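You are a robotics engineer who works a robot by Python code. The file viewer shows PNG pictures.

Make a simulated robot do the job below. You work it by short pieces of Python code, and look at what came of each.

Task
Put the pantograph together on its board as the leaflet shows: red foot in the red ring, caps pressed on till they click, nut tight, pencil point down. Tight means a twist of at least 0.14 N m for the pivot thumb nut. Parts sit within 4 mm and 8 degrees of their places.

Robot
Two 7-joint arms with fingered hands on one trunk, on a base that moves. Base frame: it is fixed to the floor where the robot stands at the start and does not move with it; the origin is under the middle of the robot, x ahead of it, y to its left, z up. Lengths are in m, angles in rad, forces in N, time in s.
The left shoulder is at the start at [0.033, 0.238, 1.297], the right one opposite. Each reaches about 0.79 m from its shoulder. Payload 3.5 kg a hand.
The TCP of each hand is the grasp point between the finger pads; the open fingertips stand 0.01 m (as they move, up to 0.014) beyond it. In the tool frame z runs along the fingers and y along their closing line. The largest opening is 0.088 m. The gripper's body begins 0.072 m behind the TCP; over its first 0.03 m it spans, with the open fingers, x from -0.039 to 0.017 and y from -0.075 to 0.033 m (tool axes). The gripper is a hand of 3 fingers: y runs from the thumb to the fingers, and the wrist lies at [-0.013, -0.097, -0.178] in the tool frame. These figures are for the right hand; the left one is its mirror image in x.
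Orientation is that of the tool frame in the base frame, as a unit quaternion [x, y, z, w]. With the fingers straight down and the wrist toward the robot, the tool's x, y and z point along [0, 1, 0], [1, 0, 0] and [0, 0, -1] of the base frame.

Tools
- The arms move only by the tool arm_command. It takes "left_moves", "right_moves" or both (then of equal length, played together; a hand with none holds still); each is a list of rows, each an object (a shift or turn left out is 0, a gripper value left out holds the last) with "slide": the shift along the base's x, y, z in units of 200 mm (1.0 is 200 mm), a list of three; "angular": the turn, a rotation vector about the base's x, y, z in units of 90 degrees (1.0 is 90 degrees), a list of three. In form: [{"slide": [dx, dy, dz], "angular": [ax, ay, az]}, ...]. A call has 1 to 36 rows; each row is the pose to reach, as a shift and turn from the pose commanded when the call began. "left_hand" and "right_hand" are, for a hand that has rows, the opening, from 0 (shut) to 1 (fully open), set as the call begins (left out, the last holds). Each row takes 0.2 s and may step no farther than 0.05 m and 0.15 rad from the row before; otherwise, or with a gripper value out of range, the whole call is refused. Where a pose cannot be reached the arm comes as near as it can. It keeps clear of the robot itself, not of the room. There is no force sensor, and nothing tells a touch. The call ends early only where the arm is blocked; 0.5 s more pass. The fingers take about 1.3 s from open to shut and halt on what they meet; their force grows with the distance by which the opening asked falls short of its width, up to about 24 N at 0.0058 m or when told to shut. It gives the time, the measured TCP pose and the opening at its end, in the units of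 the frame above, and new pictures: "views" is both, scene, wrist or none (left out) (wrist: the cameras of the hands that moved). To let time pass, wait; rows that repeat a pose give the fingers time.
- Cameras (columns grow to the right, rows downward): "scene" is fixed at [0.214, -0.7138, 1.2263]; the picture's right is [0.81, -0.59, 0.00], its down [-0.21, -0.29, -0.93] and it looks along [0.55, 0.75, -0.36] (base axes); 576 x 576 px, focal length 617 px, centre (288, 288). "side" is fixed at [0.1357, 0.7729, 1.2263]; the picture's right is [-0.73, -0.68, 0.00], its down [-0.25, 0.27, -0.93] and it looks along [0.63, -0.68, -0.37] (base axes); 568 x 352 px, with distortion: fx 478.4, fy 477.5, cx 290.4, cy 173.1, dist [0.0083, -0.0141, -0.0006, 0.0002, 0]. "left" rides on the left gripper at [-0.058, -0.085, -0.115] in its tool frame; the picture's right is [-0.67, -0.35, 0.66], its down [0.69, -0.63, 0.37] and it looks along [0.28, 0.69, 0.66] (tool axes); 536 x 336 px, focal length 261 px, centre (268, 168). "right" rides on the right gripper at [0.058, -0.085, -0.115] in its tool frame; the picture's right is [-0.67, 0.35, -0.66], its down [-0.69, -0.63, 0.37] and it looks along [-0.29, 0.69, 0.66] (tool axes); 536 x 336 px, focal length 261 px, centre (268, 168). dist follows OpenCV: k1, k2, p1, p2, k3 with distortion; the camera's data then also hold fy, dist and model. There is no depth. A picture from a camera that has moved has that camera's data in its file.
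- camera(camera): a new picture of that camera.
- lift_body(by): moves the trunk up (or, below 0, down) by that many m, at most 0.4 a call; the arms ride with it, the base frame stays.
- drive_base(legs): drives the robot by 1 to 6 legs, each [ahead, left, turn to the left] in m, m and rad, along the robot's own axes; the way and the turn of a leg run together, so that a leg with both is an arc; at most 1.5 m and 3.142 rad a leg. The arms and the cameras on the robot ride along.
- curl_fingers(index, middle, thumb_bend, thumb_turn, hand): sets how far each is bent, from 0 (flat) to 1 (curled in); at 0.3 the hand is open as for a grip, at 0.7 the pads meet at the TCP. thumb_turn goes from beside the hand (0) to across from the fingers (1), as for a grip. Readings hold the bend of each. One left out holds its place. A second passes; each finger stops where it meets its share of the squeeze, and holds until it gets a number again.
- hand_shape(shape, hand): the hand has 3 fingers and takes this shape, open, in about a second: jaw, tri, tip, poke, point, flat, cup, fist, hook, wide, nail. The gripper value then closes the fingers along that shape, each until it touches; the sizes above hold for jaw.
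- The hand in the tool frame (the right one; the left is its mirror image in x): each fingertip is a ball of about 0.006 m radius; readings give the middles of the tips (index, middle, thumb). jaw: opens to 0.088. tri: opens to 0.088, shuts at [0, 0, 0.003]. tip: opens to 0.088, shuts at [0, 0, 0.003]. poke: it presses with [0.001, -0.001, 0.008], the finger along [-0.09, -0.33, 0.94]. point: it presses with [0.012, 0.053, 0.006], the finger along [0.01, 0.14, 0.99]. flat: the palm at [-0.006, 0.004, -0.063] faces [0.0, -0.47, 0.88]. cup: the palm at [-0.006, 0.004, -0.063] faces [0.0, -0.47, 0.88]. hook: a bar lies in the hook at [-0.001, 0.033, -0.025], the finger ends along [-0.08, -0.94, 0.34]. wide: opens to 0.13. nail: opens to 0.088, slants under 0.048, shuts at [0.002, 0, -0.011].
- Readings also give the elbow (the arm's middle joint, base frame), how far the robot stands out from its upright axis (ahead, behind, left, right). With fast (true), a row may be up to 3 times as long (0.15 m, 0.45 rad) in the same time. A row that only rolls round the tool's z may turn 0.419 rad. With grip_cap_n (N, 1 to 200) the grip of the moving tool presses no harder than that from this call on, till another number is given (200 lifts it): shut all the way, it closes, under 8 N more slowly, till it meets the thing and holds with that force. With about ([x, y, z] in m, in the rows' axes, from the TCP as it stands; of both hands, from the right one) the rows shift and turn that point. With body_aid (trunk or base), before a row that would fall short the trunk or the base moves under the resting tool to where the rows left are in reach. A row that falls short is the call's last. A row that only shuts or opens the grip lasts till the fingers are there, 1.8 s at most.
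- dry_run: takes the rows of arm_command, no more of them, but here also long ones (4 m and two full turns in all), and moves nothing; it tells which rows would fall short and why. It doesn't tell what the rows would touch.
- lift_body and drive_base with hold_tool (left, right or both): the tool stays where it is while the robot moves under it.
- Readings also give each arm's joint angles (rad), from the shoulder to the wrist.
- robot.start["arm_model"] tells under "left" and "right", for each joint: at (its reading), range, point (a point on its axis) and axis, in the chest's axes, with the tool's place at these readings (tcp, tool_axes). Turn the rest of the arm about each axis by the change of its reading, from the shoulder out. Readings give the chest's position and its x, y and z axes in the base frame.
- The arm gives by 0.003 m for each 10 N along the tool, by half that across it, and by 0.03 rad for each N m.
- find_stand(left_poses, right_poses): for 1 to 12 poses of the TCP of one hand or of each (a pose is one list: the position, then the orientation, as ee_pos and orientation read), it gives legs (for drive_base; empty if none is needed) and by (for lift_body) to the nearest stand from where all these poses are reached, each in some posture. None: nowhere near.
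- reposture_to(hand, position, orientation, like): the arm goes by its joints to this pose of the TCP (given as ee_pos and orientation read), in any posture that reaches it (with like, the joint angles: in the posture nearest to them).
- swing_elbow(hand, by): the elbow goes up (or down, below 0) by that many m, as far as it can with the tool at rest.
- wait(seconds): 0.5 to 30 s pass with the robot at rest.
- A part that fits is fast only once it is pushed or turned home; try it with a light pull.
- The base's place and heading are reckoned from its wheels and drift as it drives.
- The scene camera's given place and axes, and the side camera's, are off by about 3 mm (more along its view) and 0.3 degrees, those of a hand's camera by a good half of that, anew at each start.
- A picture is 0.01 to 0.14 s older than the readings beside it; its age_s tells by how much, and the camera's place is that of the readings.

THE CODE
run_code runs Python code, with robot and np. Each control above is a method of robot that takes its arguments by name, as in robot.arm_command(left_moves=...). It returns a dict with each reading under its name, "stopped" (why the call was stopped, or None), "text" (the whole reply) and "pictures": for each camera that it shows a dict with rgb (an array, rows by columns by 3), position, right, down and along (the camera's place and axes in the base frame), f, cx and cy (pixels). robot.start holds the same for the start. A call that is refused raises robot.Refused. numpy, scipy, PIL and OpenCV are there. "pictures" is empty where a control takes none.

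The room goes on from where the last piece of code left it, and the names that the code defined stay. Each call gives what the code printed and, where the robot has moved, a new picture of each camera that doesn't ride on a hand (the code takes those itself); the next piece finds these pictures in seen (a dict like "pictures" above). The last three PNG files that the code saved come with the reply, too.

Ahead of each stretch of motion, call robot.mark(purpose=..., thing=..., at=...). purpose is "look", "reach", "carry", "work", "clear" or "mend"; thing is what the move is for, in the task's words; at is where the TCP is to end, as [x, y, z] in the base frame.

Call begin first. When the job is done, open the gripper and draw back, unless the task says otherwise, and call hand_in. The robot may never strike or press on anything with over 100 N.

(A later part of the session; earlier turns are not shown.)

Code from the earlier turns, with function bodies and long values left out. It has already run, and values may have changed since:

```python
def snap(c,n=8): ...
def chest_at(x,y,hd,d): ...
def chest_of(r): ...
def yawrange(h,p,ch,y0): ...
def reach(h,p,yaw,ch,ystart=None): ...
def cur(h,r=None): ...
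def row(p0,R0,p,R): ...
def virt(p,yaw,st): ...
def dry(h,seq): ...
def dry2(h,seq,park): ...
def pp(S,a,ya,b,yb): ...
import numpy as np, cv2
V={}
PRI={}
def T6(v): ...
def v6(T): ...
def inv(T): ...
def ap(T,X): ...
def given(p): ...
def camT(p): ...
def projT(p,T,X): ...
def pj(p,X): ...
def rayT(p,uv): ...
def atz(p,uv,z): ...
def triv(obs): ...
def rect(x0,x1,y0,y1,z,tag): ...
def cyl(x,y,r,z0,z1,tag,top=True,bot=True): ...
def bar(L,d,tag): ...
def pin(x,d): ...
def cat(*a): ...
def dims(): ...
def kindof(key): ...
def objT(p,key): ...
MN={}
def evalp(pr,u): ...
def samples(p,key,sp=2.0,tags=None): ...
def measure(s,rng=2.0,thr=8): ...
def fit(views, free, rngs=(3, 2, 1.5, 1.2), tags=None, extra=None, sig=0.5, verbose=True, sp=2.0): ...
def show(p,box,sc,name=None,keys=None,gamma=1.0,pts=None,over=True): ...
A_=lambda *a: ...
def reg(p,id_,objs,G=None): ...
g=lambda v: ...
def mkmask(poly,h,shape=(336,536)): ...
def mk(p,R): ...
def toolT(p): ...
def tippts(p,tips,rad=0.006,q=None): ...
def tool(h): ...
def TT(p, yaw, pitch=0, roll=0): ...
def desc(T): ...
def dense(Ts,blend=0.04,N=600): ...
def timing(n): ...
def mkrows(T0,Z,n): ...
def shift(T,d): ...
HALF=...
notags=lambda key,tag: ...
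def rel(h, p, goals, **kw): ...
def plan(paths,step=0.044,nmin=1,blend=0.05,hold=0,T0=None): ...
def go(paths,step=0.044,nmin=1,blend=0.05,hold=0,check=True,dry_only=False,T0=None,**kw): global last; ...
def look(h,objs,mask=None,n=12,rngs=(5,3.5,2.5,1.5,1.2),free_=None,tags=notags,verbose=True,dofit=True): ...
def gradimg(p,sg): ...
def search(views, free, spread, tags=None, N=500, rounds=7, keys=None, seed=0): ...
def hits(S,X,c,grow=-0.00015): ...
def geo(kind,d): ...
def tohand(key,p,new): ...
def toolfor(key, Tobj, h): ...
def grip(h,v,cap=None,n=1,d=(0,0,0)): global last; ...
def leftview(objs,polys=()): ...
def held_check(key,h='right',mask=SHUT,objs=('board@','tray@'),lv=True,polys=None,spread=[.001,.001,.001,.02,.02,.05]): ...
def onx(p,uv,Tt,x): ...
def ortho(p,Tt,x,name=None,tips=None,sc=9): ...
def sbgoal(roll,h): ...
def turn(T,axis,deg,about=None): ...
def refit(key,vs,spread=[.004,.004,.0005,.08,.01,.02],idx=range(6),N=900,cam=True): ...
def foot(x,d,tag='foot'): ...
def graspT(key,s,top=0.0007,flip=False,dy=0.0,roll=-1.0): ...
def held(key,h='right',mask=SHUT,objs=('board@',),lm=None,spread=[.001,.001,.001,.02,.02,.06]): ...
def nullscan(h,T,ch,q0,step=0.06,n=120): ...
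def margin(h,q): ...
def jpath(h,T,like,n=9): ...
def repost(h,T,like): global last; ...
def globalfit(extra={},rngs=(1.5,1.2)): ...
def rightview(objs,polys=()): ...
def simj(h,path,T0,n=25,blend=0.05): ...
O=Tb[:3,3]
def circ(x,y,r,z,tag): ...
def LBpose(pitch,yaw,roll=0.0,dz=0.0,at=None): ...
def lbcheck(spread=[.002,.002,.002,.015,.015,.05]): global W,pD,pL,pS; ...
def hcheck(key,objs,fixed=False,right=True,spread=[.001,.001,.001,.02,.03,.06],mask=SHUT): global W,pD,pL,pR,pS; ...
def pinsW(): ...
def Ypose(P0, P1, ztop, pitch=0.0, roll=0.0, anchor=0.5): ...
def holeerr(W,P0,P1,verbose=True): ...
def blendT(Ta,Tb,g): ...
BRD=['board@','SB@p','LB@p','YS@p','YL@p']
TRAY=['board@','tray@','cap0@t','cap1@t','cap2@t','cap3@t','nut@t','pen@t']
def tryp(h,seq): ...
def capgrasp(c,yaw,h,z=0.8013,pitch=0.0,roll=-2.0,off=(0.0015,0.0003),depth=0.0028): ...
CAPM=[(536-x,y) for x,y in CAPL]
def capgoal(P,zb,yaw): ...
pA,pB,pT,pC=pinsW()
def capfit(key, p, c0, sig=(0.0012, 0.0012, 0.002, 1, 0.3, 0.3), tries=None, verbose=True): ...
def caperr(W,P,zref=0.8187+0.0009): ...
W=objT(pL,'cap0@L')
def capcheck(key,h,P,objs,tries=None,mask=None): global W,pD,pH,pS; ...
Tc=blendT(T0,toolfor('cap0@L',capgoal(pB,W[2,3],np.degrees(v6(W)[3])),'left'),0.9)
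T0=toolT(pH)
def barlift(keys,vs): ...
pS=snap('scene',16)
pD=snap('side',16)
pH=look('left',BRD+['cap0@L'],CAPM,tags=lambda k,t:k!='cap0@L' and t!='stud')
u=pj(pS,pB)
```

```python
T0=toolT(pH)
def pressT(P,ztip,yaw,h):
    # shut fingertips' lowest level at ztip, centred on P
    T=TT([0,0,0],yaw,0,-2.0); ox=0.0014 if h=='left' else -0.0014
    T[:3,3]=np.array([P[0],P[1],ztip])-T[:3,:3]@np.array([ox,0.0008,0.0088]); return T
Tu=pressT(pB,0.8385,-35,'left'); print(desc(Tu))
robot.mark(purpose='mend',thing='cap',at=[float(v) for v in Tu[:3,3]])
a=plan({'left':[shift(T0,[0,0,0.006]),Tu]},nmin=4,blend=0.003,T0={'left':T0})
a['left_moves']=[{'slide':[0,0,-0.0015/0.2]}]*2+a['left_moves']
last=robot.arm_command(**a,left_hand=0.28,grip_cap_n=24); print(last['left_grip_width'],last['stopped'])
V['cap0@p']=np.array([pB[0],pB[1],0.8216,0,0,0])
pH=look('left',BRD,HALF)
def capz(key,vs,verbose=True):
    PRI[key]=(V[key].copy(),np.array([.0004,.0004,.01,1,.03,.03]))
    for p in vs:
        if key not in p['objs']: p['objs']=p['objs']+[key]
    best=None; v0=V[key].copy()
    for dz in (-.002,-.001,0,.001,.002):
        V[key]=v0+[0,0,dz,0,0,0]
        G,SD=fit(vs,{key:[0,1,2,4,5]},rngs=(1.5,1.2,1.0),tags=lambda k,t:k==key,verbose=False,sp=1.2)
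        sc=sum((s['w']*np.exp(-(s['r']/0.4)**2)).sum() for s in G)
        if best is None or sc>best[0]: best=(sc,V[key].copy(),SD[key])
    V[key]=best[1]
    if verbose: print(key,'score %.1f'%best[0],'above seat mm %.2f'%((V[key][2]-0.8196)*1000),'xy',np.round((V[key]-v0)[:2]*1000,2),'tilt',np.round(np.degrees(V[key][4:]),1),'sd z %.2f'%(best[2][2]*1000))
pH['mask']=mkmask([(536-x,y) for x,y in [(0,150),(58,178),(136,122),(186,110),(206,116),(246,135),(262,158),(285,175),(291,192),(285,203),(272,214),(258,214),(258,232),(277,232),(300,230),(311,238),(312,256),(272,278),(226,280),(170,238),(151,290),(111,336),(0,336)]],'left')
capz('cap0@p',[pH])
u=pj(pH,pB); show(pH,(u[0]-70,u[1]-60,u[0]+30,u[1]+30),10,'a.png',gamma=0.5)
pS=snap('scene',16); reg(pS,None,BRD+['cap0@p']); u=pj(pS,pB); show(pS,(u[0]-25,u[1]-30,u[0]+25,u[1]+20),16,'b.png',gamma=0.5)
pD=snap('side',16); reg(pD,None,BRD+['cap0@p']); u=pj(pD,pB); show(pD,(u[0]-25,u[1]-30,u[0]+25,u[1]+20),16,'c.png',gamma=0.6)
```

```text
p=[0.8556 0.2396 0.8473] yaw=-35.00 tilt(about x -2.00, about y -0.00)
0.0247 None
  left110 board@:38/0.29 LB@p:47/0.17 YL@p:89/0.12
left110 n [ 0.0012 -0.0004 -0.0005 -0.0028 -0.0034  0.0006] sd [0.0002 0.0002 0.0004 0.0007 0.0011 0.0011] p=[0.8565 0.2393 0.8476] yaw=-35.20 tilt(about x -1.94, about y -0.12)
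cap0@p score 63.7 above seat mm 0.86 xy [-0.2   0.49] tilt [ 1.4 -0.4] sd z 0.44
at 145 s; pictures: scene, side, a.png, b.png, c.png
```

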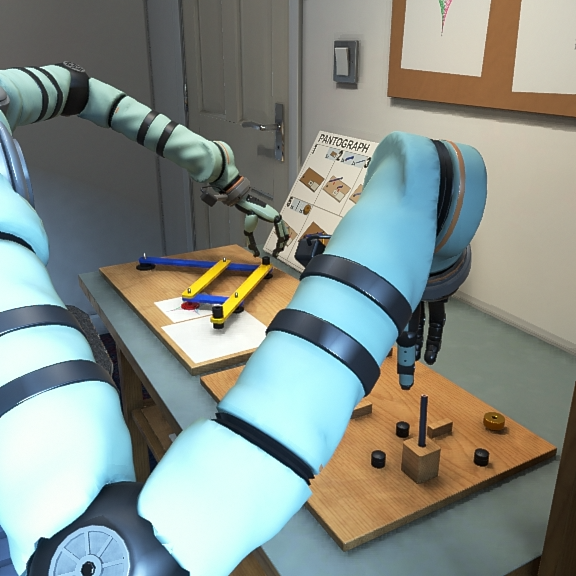

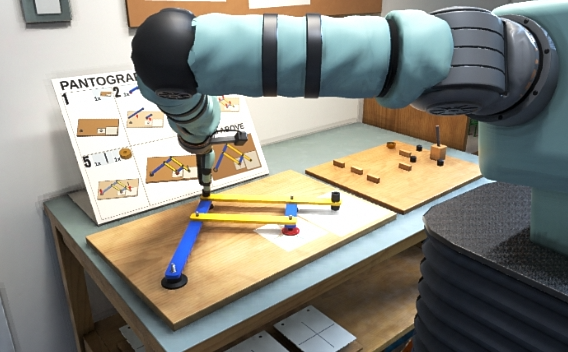

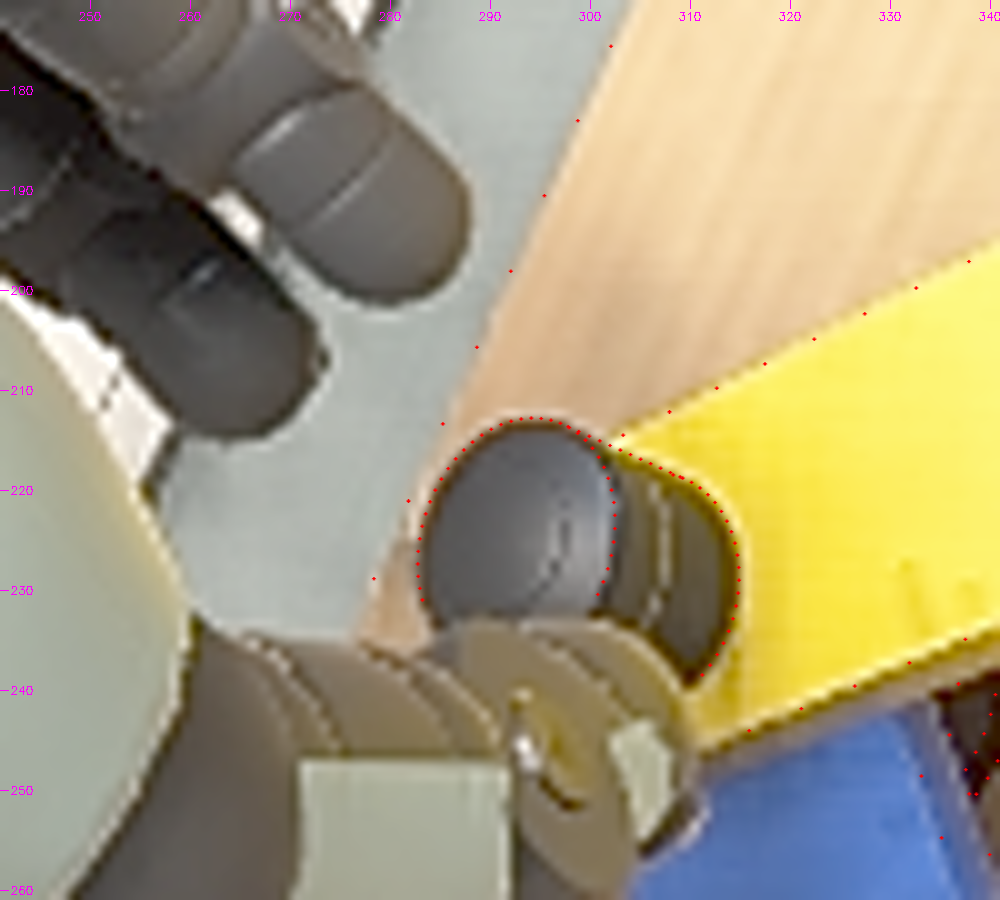

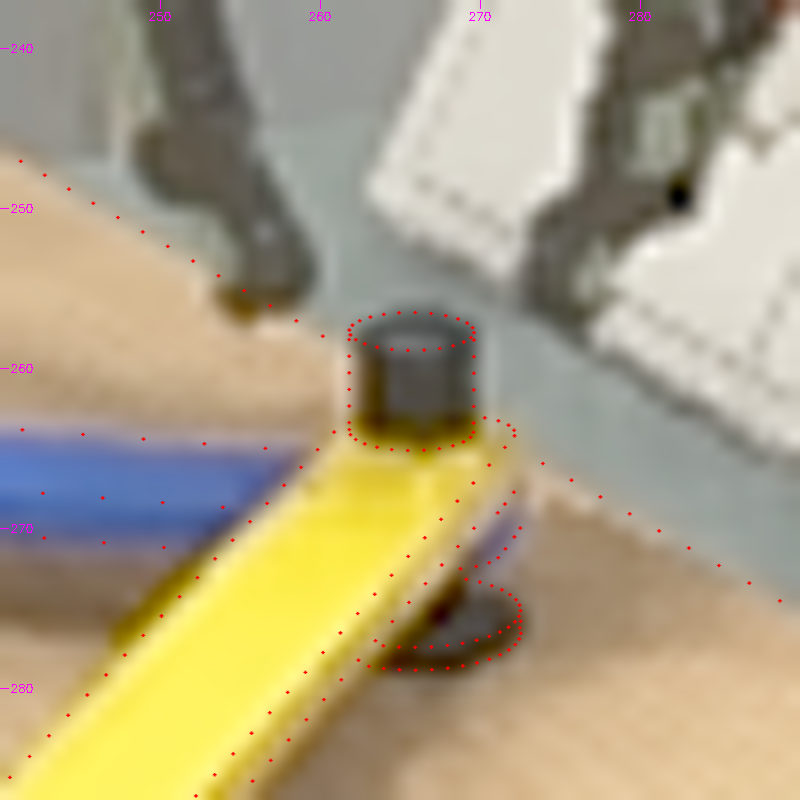

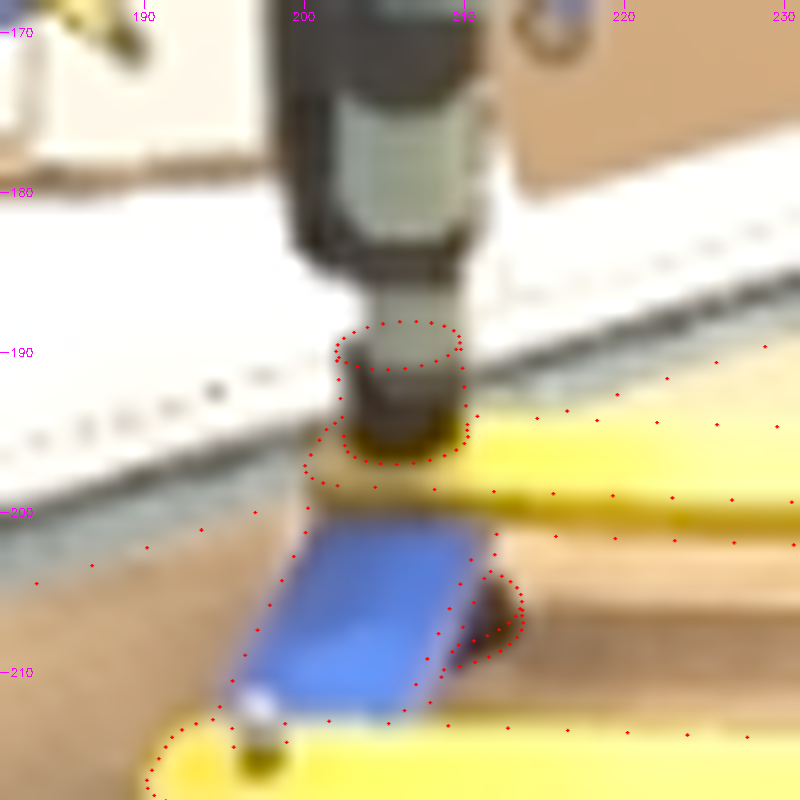

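```python
pre={'B':(pH,pS,pD,V['cap0@p'].copy())}
T0=toolT(pH)
Tc=pressT(pB,0.8335,-35,'left'); Tc[:2,3]=T0[:2,3]+0.6*(Tc[:2,3]-T0[:2,3]); Tc[:3,:3]=T0[:3,:3]
Tp=shift(Tc,[0,0,-0.008])
robot.mark(purpose='work',thing='cap',at=[float(v) for v in Tc[:3,3]])
d=Tc[:3,3]-T0[:3,3]
rows=[[d[0]*.5,d[1]*.5,0],[d[0],d[1],-0.0005],[d[0],d[1],-0.002],[d[0],d[1],d[2]+0.001],[d[0],d[1],d[2]-0.002],[d[0],d[1],d[2]-0.005],[d[0],d[1],d[2]-0.008]]
last=robot.arm_command(left_moves=[{'slide':[float(x)/0.2 for x in r]} for r in rows],left_hand=0.0,grip_cap_n=12); print(last['stopped'],last['left_grip_width'],last['left_fingertips'],last['time'],[l for l in last['text'].split('\n') if 'reach' in l or 'block' in l])
pH=look('left',BRD,CAPM); print('commanded z',Tp[2,3])
u=pj(pH,pB); show(pH,(u[0]-70,u[1]-60,u[0]+30,u[1]+30),10,'a.png',gamma=0.5,keys=BRD+['cap0@p'],pts=tippts(pH,last['left_fingertips']))
pS=snap('scene',16); reg(pS,None,BRD+['cap0@p']); u=pj(pS,pB); show(pS,(u[0]-25,u[1]-30,u[0]+25,u[1]+20),16,'b.png',gamma=0.5)
pD=snap('side',16); reg(pD,None,BRD+['cap0@p']); u=pj(pD,pB); show(pD,(u[0]-25,u[1]-30,u[0]+25,u[1]+20),16,'c.png',gamma=0.6)
```

```text
None 0.0 [[-0.0057, 0.0004, 0.0025], [0.009, -0.0011, 0.0032], [0.001, -0.0057, 0.0019]] 147.8 []
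  left111 board@:35/0.20 LB@p:48/0.11 YL@p:91/0.12
left111 n [ 0.0024  0.0003 -0.0012 -0.0028 -0.0016 -0.0009] sd [0.0002 0.0002 0.0003 0.0007 0.0011 0.0011] p=[0.8556 0.2384 0.8439] yaw=-35.08 tilt(about x -2.14, about y 0.08)
commanded z 0.8342667196804061
at 148 s; pictures: scene, side, a.png, b.png, c.png
```

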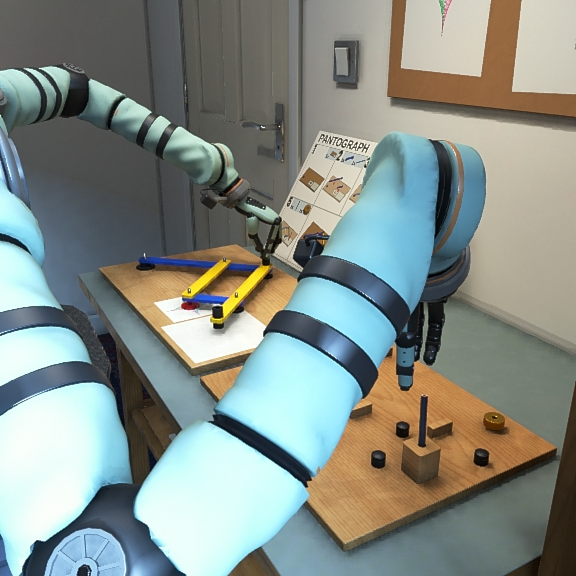

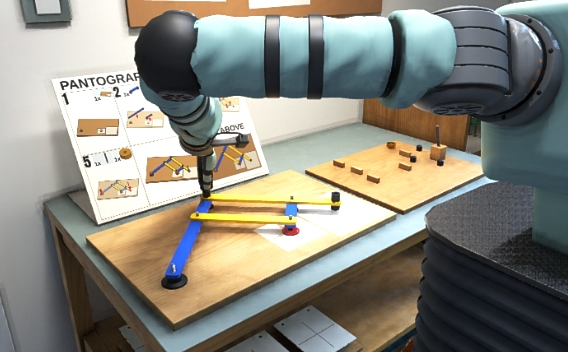

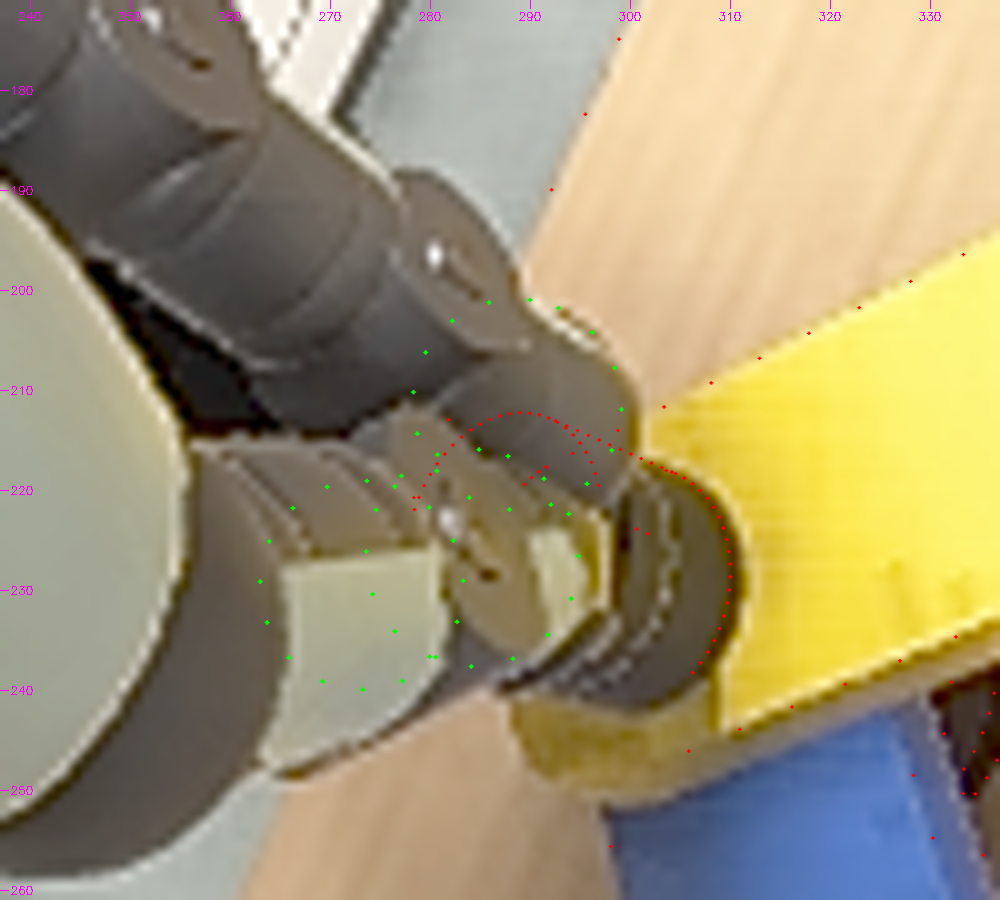

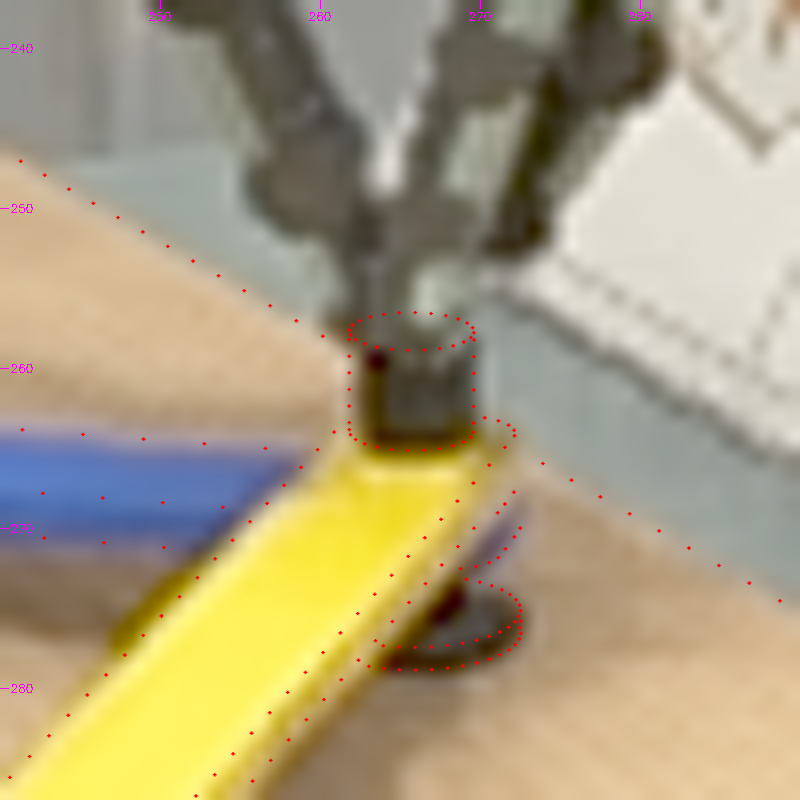

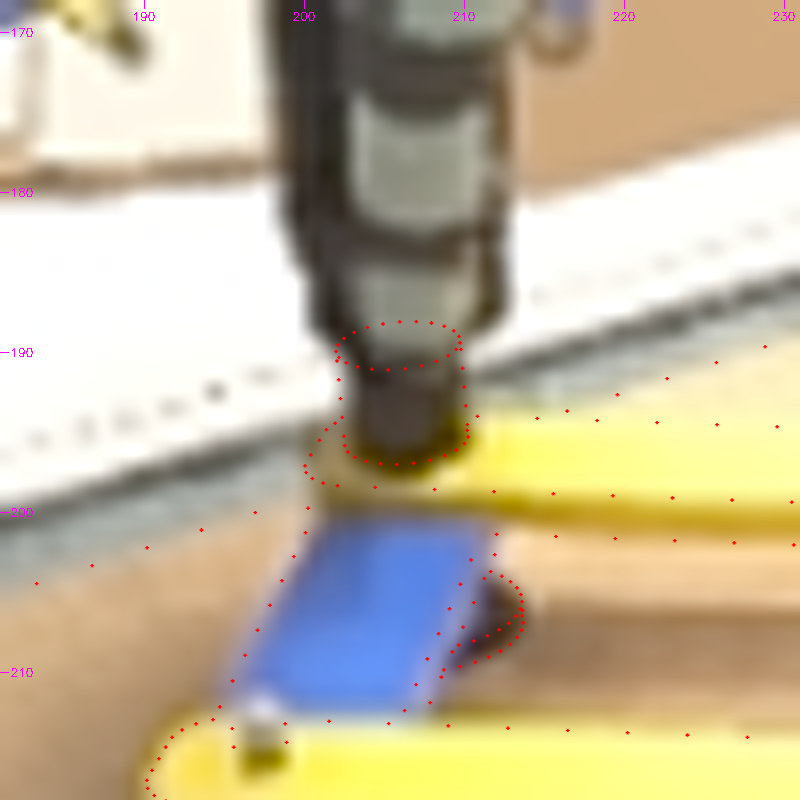

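```python
T0=toolT(pH)
go({'left':[shift(T0,[0,0,0.012])]},T0={'left':T0},nmin=3)
pH=look('left',BRD,CAPM)
pH['mask']=mkmask([(536-x,y) for x,y in [(0,150),(58,178),(136,122),(186,110),(206,116),(246,135),(275,170),(295,195),(303,212),(300,234),(288,243),(262,254),(226,262),(170,238),(151,290),(111,336),(0,336)]],'left')
v=V['cap0@p'].copy(); capz('cap0@p',[pH])
u=pj(pH,pB); show(pH,(u[0]-70,u[1]-60,u[0]+30,u[1]+30),10,'a.png',gamma=0.5)
pS=snap('scene',16); reg(pS,None,BRD+['cap0@p']); u=pj(pS,pB); show(pS,(u[0]-25,u[1]-30,u[0]+25,u[1]+20),16,'b.png',gamma=0.5)
pD=snap('side',16); reg(pD,None,BRD+['cap0@p']); u=pj(pD,pB); show(pD,(u[0]-25,u[1]-30,u[0]+25,u[1]+20),16,'c.png',gamma=0.6)
```

```text
left p=[0.8587 0.2391 0.8459] yaw=-35.29 tilt(about x -1.84, about y -0.16) | err mm [ 3.12  0.71 -9.96] mrad [-0.4  6.8 -3.9] | ee-cam [-2.3 -0.6  0.1] w 0.0 elbow [0.5776, 0.4707, 1.1492] tips [[-0.0052, -0.0001, 0.0025], [0.0093, 0.0013, 0.0016], [0.0012, -0.0062, 0.0019]]
t 148.9 chest [0.2715, 0.0311, 1.1358] base [0.2533, 0.0376, -0.162]
  left112 board@:35/0.29 LB@p:46/0.12 YL@p:90/0.10
left112 n [ 0.0016  0.0004 -0.002  -0.0032 -0.0014 -0.0012] sd [0.0002 0.0002 0.0003 0.0007 0.0011 0.0011] p=[0.8562 0.2394 0.846 ] yaw=-35.10 tilt(about x -1.90, about y -0.22)
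cap0@p score 41.8 above seat mm -0.24 xy [-0.22 -0.14] tilt [ 2.5 -0.1] sd z 0.58
at 149 s; pictures: scene, side, a.png, b.png, c.png
```

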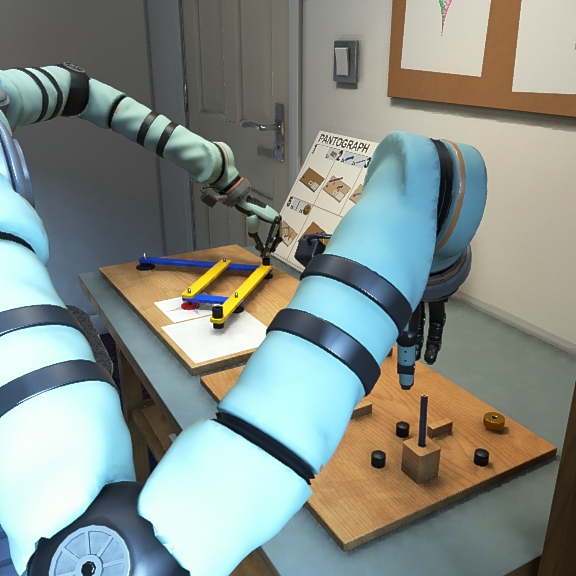

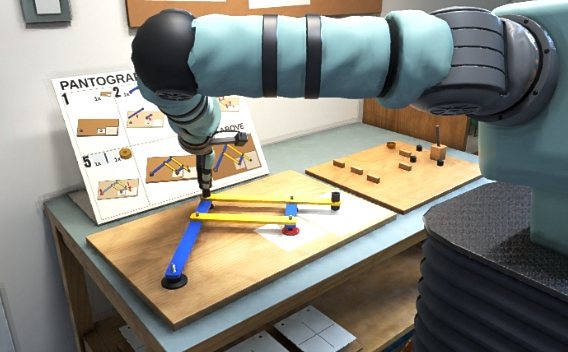

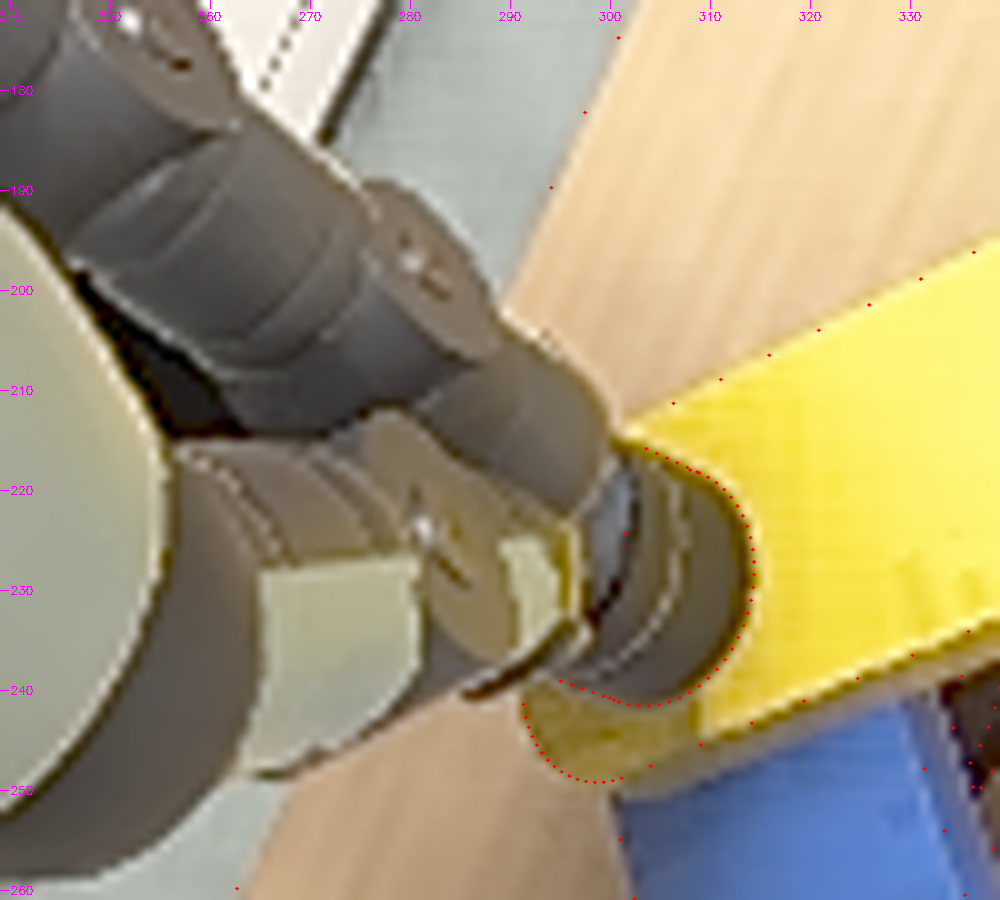

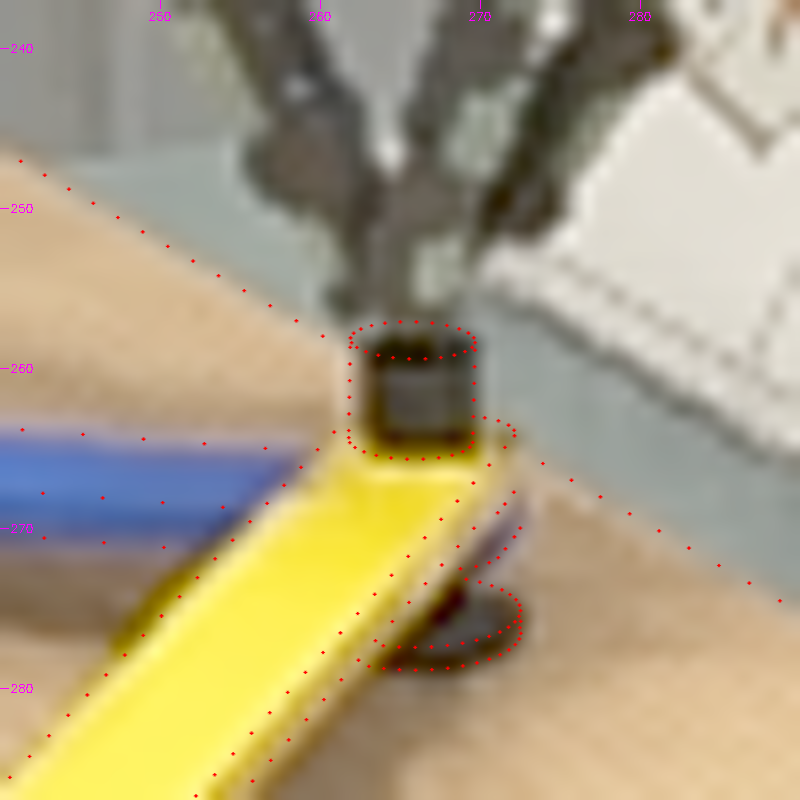

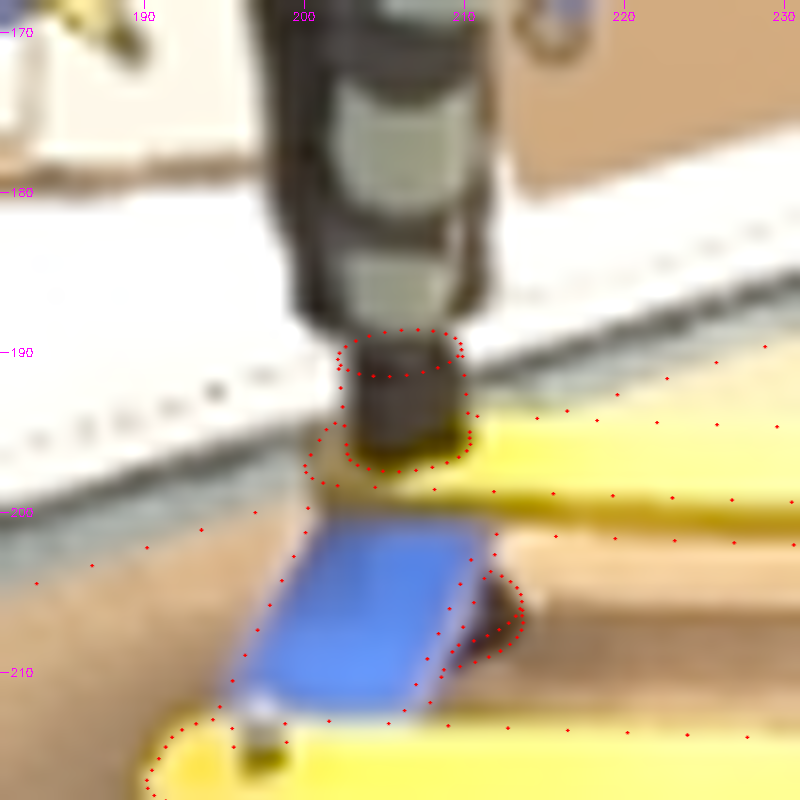

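```python
post={'B':(pH,pS,pD,V['cap0@p'].copy())}
T0=toolT(pH)
Tg=capgrasp(pB,-35,'left',z=0.8318); Tg[:3,:3]=T0[:3,:3]; d=Tg[:3,3]-T0[:3,3]; print(d)
robot.mark(purpose='work',thing='cap',at=[float(v) for v in Tg[:3,3]])
rows=[[0,0,0.0005],[d[0]*.4,d[1]*.4,-0.001],[d[0]*.7,d[1]*.7,d[2]*.45],[d[0]*.7,d[1]*.7,d[2]*.85],[d[0]*.7,d[1]*.7,d[2]]]
last=robot.arm_command(left_moves=[{'slide':[float(x)/0.2 for x in r]} for r in rows],left_hand=0.25,grip_cap_n=24); print(last['stopped'],last['left_grip_width'])
grip('left',0.105,cap=6,n=3)
pH=look('left',BRD,CAPM); pH1=pH
pS1=snap('scene',16); pD1=snap('side',16)
T0=toolT(pH)
go({'left':[shift(T0,[0,0,0.004])]},T0={'left':T0},nmin=3)
pS=snap('scene',16); pD=snap('side',16)
for p in (pS,pD): reg(p,None,BRD)
barlift(['LB@p','YL@p'],[pS,pD])
pH=snap('left',12)
def pair(p,q,box,sc,name,gamma=0.6):
    cv2.imwrite(name,np.hstack([show(p,box,sc,gamma=gamma,over=False),show(q,box,sc,gamma=gamma,over=False)])[...,::-1])
pair(pH1,pH,(250,185,350,265),6,'a.png',0.5)
pair(pS1,pS,(241,240,291,290),12,'b.png'); pair(pD1,pD,(181,175,231,225),12,'c.png')
```

```text
[-0.0001 -0.0003 -0.0142]
None 0.0203
grip left 0.0124 [[-0.0042, 0.0121, 0.0033], [0.0091, 0.0112, 0.0035], [0.0006, -0.0122, 0.0021]] None t 152.3
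  left113 board@:33/0.16 LB@p:30/0.24 YL@p:91/0.13
left113 n [ 0.      0.0004  0.0013 -0.0023  0.0031 -0.0041] sd [0.0002 0.0002 0.0003 0.0007 0.0011 0.0012] p=[0.8587 0.242  0.831 ] yaw=-35.09 tilt(about x -1.52, about y -0.20)
left p=[0.8568 0.2406 0.8361] yaw=-35.32 tilt(about x -1.81, about y -0.09) | err mm [-1.86 -1.43  1.15] mrad [-1.3 -5.1 -3.9] | ee-cam [ 1.1  0.  -0.1] w 0.0126 elbow [0.5799, 0.4688, 1.1482] tips [[-0.0042, 0.0123, 0.0036], [0.0091, 0.0112, 0.0035], [0.0006, -0.0122, 0.0021]]
t 153.2 chest [0.2715, 0.0311, 1.1359] base [0.2533, 0.0376, -0.162]
LB@p end shifts mm [[0.47, -0.79, 0.2], [0.96, -0.32, 3.98]]
YL@p end shifts mm [[0.85, -1.08, 4.65], [0.01, 0.07, 0.24]]
at 153 s; pictures: scene, side, a.png, b.png, c.png
```

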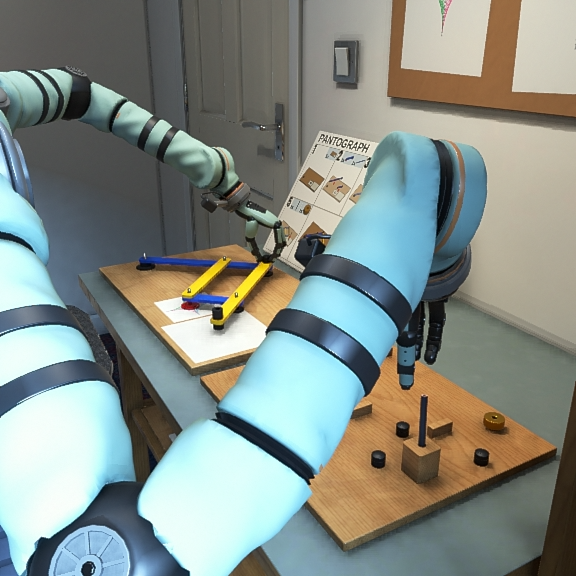

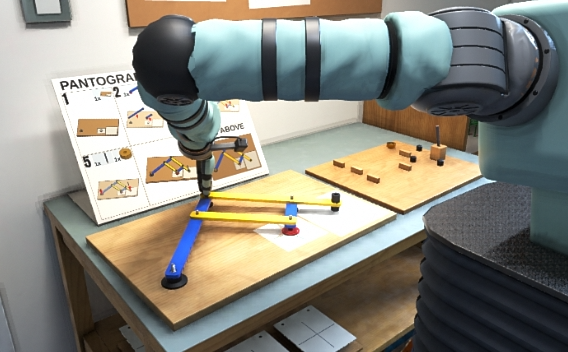

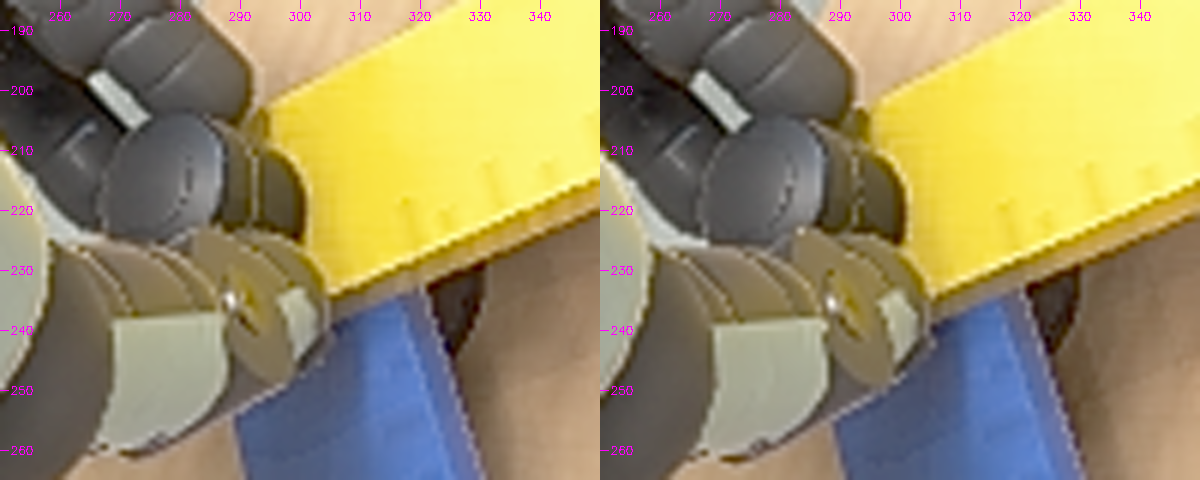

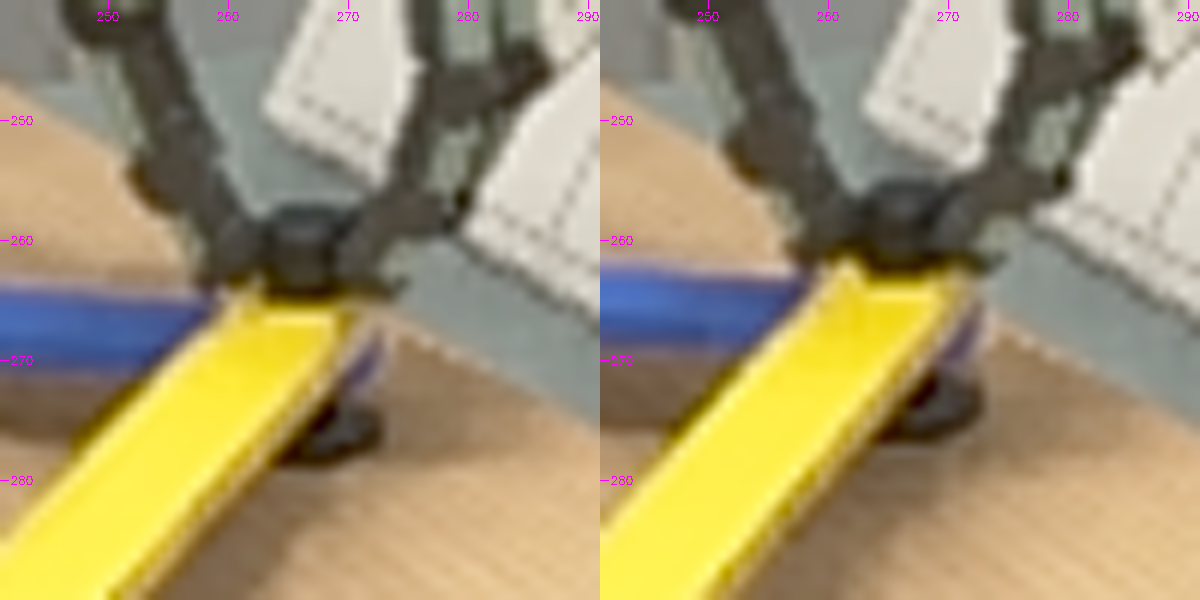

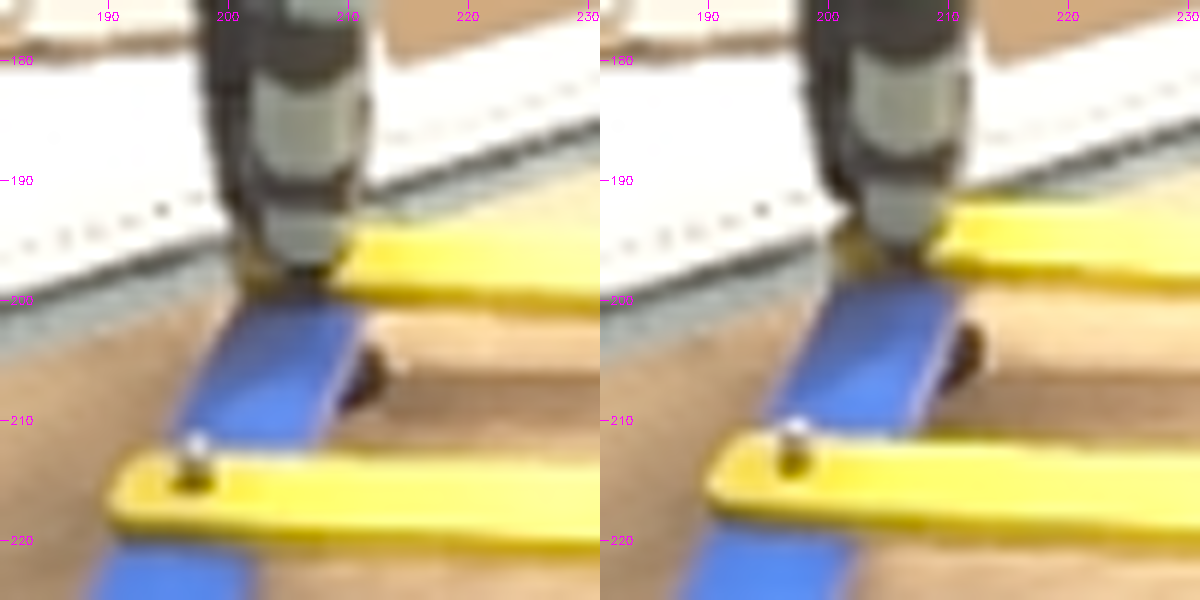

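```python
T0=tool('left')
go({'left':[shift(T0,[0,0,-0.0042])]},T0={'left':T0},nmin=3)
robot.mark(purpose='clear',thing='cap',at=[0.68,0.47,0.96])
grip('left',0.3,cap=24)
pH=look('left',BRD,HALF); pS=snap('scene',16); pD=snap('side',16)
for p in (pS,pD): reg(p,None,BRD)
barlift(['LB@p','YL@p','SB@p','YS@p'],[pS,pD])
Tt=toolT(pH)
def gridshow(p,Tt,plane,name,sc=6,half=75):
    c=pj(p,ap(Tt,[0,-0.04,-0.09])); box=[int(c[0]-half),int(c[1]-half),int(c[0]+half),int(c[1]+half)]
    im=show(p,box,sc,over=False,gamma=0.7)
    f=lambda X:tuple(int(v) for v in (pj(p,ap(Tt,X))-box[:2])*sc)
    for z in np.arange(0,-0.201,-0.02):
        for u in np.arange(-0.14,0.081,0.02):
            X=[plane[1],u,z] if plane[0]=='x' else [u,plane[1],z]
            cv2.circle(im,f(X),2,(255,0,0),-1)
            if abs(z)<1e-6 or abs(u+0.14)<1e-6: cv2.putText(im,'%d'%round((u if abs(z)<1e-6 else z)*1000),f(X),0,0.4,(255,255,0),1)
    cv2.imwrite(name,im[...,::-1])
print('scene dir in tool',Tt[:3,:3].T@(Tt[:3,3]-camT(pS)[:3,3]),'side',Tt[:3,:3].T@(Tt[:3,3]-camT(pD)[:3,3]))
gridshow(pS,Tt,('x',0.0),'a.png'); gridshow(pD,Tt,('y',-0.085),'b.png')
```

```text
left p=[0.8572 0.2398 0.8325] yaw=-35.20 tilt(about x -1.87, about y -0.18) | err mm [ 0.4  -0.79  0.6 ] mrad [-1.9  0.   2.1] | ee-cam [-1.2 -0.8 -0.4] w 0.0126 elbow [0.5787, 0.4687, 1.1452] tips [[-0.0042, 0.0123, 0.0036], [0.0091, 0.0112, 0.0035], [0.0006, -0.0122, 0.0021]]
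t 154.0 chest [0.2716, 0.031, 1.1359] base [0.2533, 0.0376, -0.162]
grip left 0.0259 [[-0.0052, 0.0184, 0.0028], [0.0098, 0.0189, 0.0034], [-0.0001, -0.019, 0.0021]] None t 155.3
  left114 board@:33/0.13 LB@p:45/0.13 YL@p:92/0.09
left114 n [ 0.0012  0.0005  0.0003 -0.0016 -0.0001 -0.0019] sd [0.0002 0.0002 0.0003 0.0007 0.0011 0.0011] p=[0.8565 0.2399 0.8316] yaw=-35.10 tilt(about x -1.82, about y -0.19)
LB@p end shifts mm [[0.82, -0.49, -0.29], [0.13, -1.09, -0.56]]
YL@p end shifts mm [[0.66, -1.29, -0.41], [-0.21, -0.19, -0.13]]
SB@p end shifts mm [[0.58, 0.76, -0.24], [-0.31, 0.0, -0.33]]
YS@p end shifts mm [[0.75, -0.62, -0.46], [0.18, 0.09, -0.27]]
scene dir in tool [ 1.1519 -0.0384  0.3892] side [-0.0172  0.8784  0.4202]
at 155 s; pictures: scene, side, a.png, b.png
```

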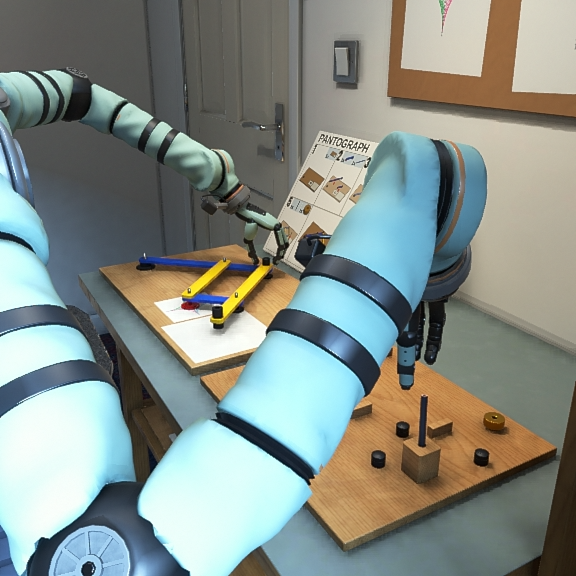

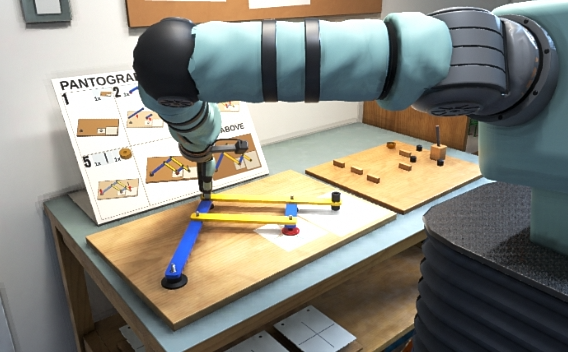

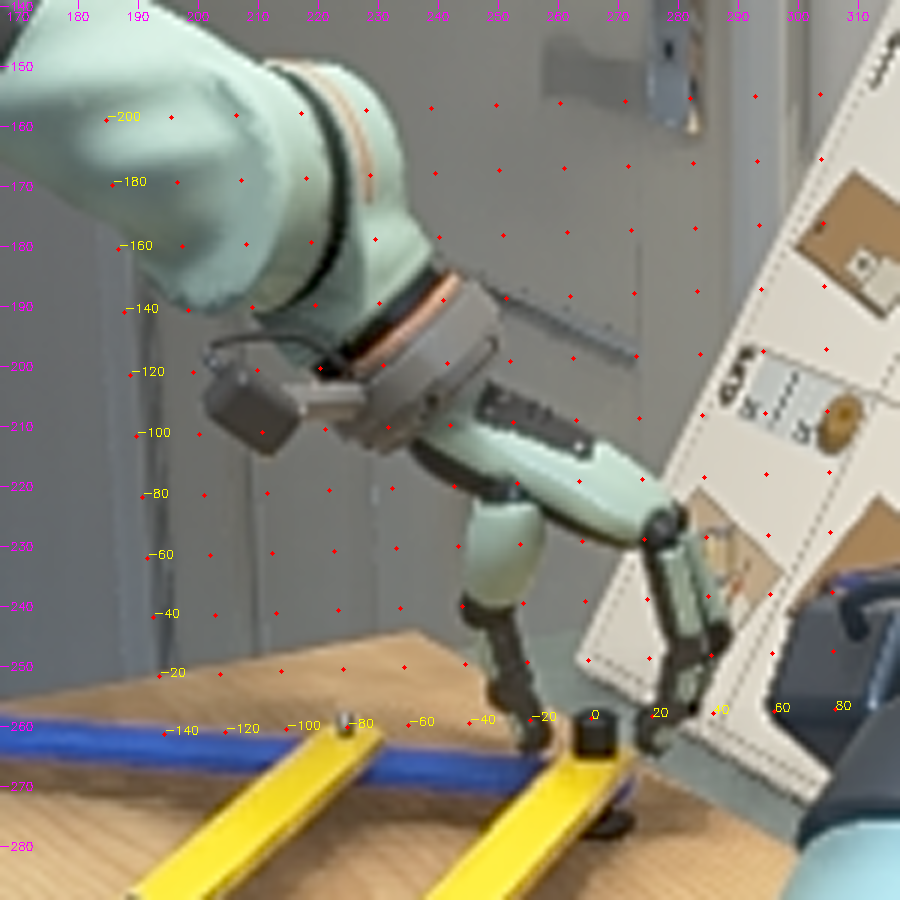

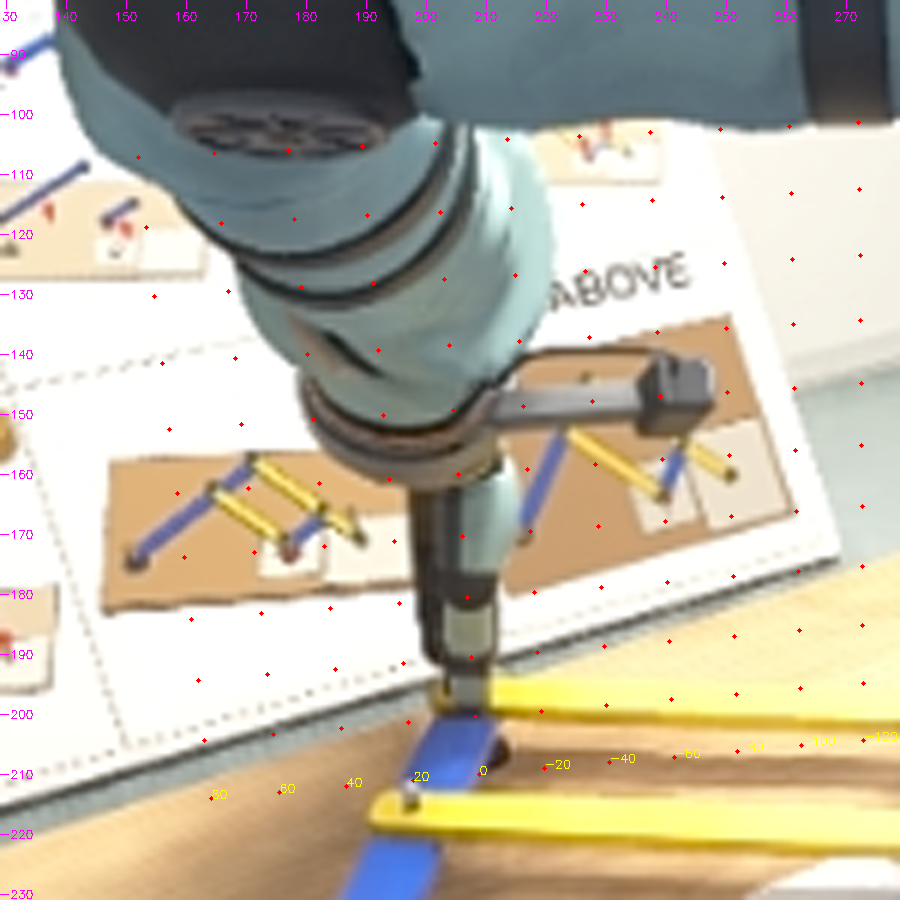

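```python
V['cap0@p']=np.array([pB[0],pB[1],0.8196,0,0,0]); BRD=['board@','SB@p','LB@p','YS@p','YL@p','cap0@p']
pP=ap(T6(V['YL@p']),[0.2592,0,0])
def viewpx(h,T,X):
    C=T@MN[h]; return np.round(projT(pH,C,np.array(X))).astype(int).tolist()
for pos,y in [((0.72,0.47,0.97),-55),((0.72,0.47,0.97),-75),((0.74,0.42,0.95),-70),((0.76,0.40,0.94),-85)]:
    T=TT(pos,y); print(pos,y,'T,C,P,A',viewpx('left',T,[pT,pC,pP,pA]),'after shift A,O,P',viewpx('left',shift(T,[0.017,0.19,0]),[pA,O,pP]))
gC=capgrasp(V['cap2@t'],35,'right',z=0.8035); print(desc(gC))
pR=look('right',[k for k in TRAY if k!='cap0@t'],HALF)
```

```text
(0.72, 0.47, 0.97) -55 T,C,P,A [[407, 32], [361, 22], [404, -34], [314, 135]] after shift A,O,P [[326, 35], [412, 72], [402, -108]]
(0.72, 0.47, 0.97) -75 T,C,P,A [[338, 65], [298, 67], [319, 21], [284, 166]] after shift A,O,P [[271, 83], [352, 94], [301, -24]]
(0.74, 0.42, 0.95) -70 T,C,P,A [[371, 59], [322, 57], [351, 4], [299, 176]] after shift A,O,P [[289, 75], [387, 96], [331, -52]]
(0.76, 0.4, 0.94) -85 T,C,P,A [[343, 73], [293, 82], [310, 32], [297, 198]] after shift A,O,P [[263, 104], [366, 103], [279, -6]]
p=[ 0.6281 -0.3165  0.8035] yaw=35.00 tilt(about x -2.00, about y 0.00)
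  right115 board@:10/0.13 tray@:126/0.09 cap1@t:49/0.11 cap2@t:52/0.11 cap3@t:48/0.14 pen@t:8/0.45
right115 n [-0.0002 -0.0006 -0.0003 -0.0016 -0.0001  0.0009] sd [0.0004 0.0002 0.0001 0.0007 0.001  0.0006] p=[ 0.6007 -0.383   0.956 ] yaw=30.15 tilt(about x 0.12, about y 0.20)
at 155 s; pictures: none, as the robot has not moved
```

```python
TRAY=['board@','tray@','cap1@t','cap2@t','cap3@t','nut@t','pen@t']
gC=capgrasp(V['cap2@t'],35,'right',z=0.8035)
TL=toolT(pH); TR=toolT(pR); parkL=TT([0.735,0.44,0.96],-70)
robot.mark(purpose='reach',thing='cap',at=[float(v) for v in gC[:3,3]])
go({'left':[shift(TL,[0,0,0.05]),TT([0.80,0.34,0.93],-52),parkL],'right':[shift(gC,[-0.012,-0.01,0.135]),shift(gC,[-0.003,0.004,0.085]),shift(gC,[0,0,0.024])]},T0={'left':TL,'right':TR},step=0.04,right_hand=0.34,left_hand=0.4)
print(last['left_joint angles'],last['right_joint angles'],[l for l in last['text'].split('\n') if 'reach' in l])
pR=look('right',TRAY,HALF)
pl2=look('left',BRD,HALF)
show(pR,(0,0,536,336),2,'a.png',pts=tippts(pR,last['right_fingertips'])); show(pl2,(0,0,536,336),2,'b.png')
```

```text
left p=[0.7351 0.44   0.9615] yaw=-70.31 tilt(about x -0.23, about y 0.21) | err mm [0.1  0.01 1.46] mrad [-2.6 -4.8 -5.4] | ee-cam [-0.2 -1.5  0.1] w 0.0353 elbow [0.4393, 0.5392, 1.05] tips [[-0.005, 0.0243, 0.0032], [0.0087, 0.0245, 0.0026], [0.0, -0.0239, 0.0017]]
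right p=[ 0.6289 -0.318   0.8276] yaw=34.88 tilt(about x -2.13, about y -0.29) | err mm [ 0.8  -1.52  0.14] mrad [-2.9 -4.7 -2.3] | ee-cam [ 0.5  0.1 -2.1] w 0.032 elbow [0.2853, -0.3805, 0.8788] tips [[0.0054, 0.0216, 0.0027], [-0.0084, 0.0215, 0.0034], [-0.0008, -0.0218, 0.0017]]
t 159.9 chest [0.271, 0.0318, 1.1362] base [0.2533, 0.0376, -0.162]
[0.178, 1.272, 0.346, 1.585, 2.449, -1.934, -0.374] [0.185, 0.576, 0.164, 2.059, 1.553, -1.792, 0.072] []
  right116 board@:4/0.27 tray@:101/0.20 cap2@t:89/0.16 cap3@t:44/0.13 pen@t:2/0.11
right116 n [-0.0004 -0.0009  0.0007 -0.0008 -0.0001  0.0001] sd [0.0002 0.0001 0.0001 0.0007 0.0007 0.0005] p=[ 0.6293 -0.317   0.8273] yaw=34.92 tilt(about x -2.12, about y -0.32)
  left117 board@:325/0.22 SB@p:89/0.24 LB@p:146/0.23 YS@p:96/0.14 YL@p:98/0.16 cap0@p:16/0.11
left117 n [-0.0006 -0.0003  0.0014 -0.0022  0.0035  0.0014] sd [0.0002 0.0002 0.0001 0.0005 0.0007 0.0005] p=[0.7356 0.4388 0.9607] yaw=-70.36 tilt(about x -0.19, about y -0.03)
at 160 s; pictures: scene, side, a.png, b.png
```

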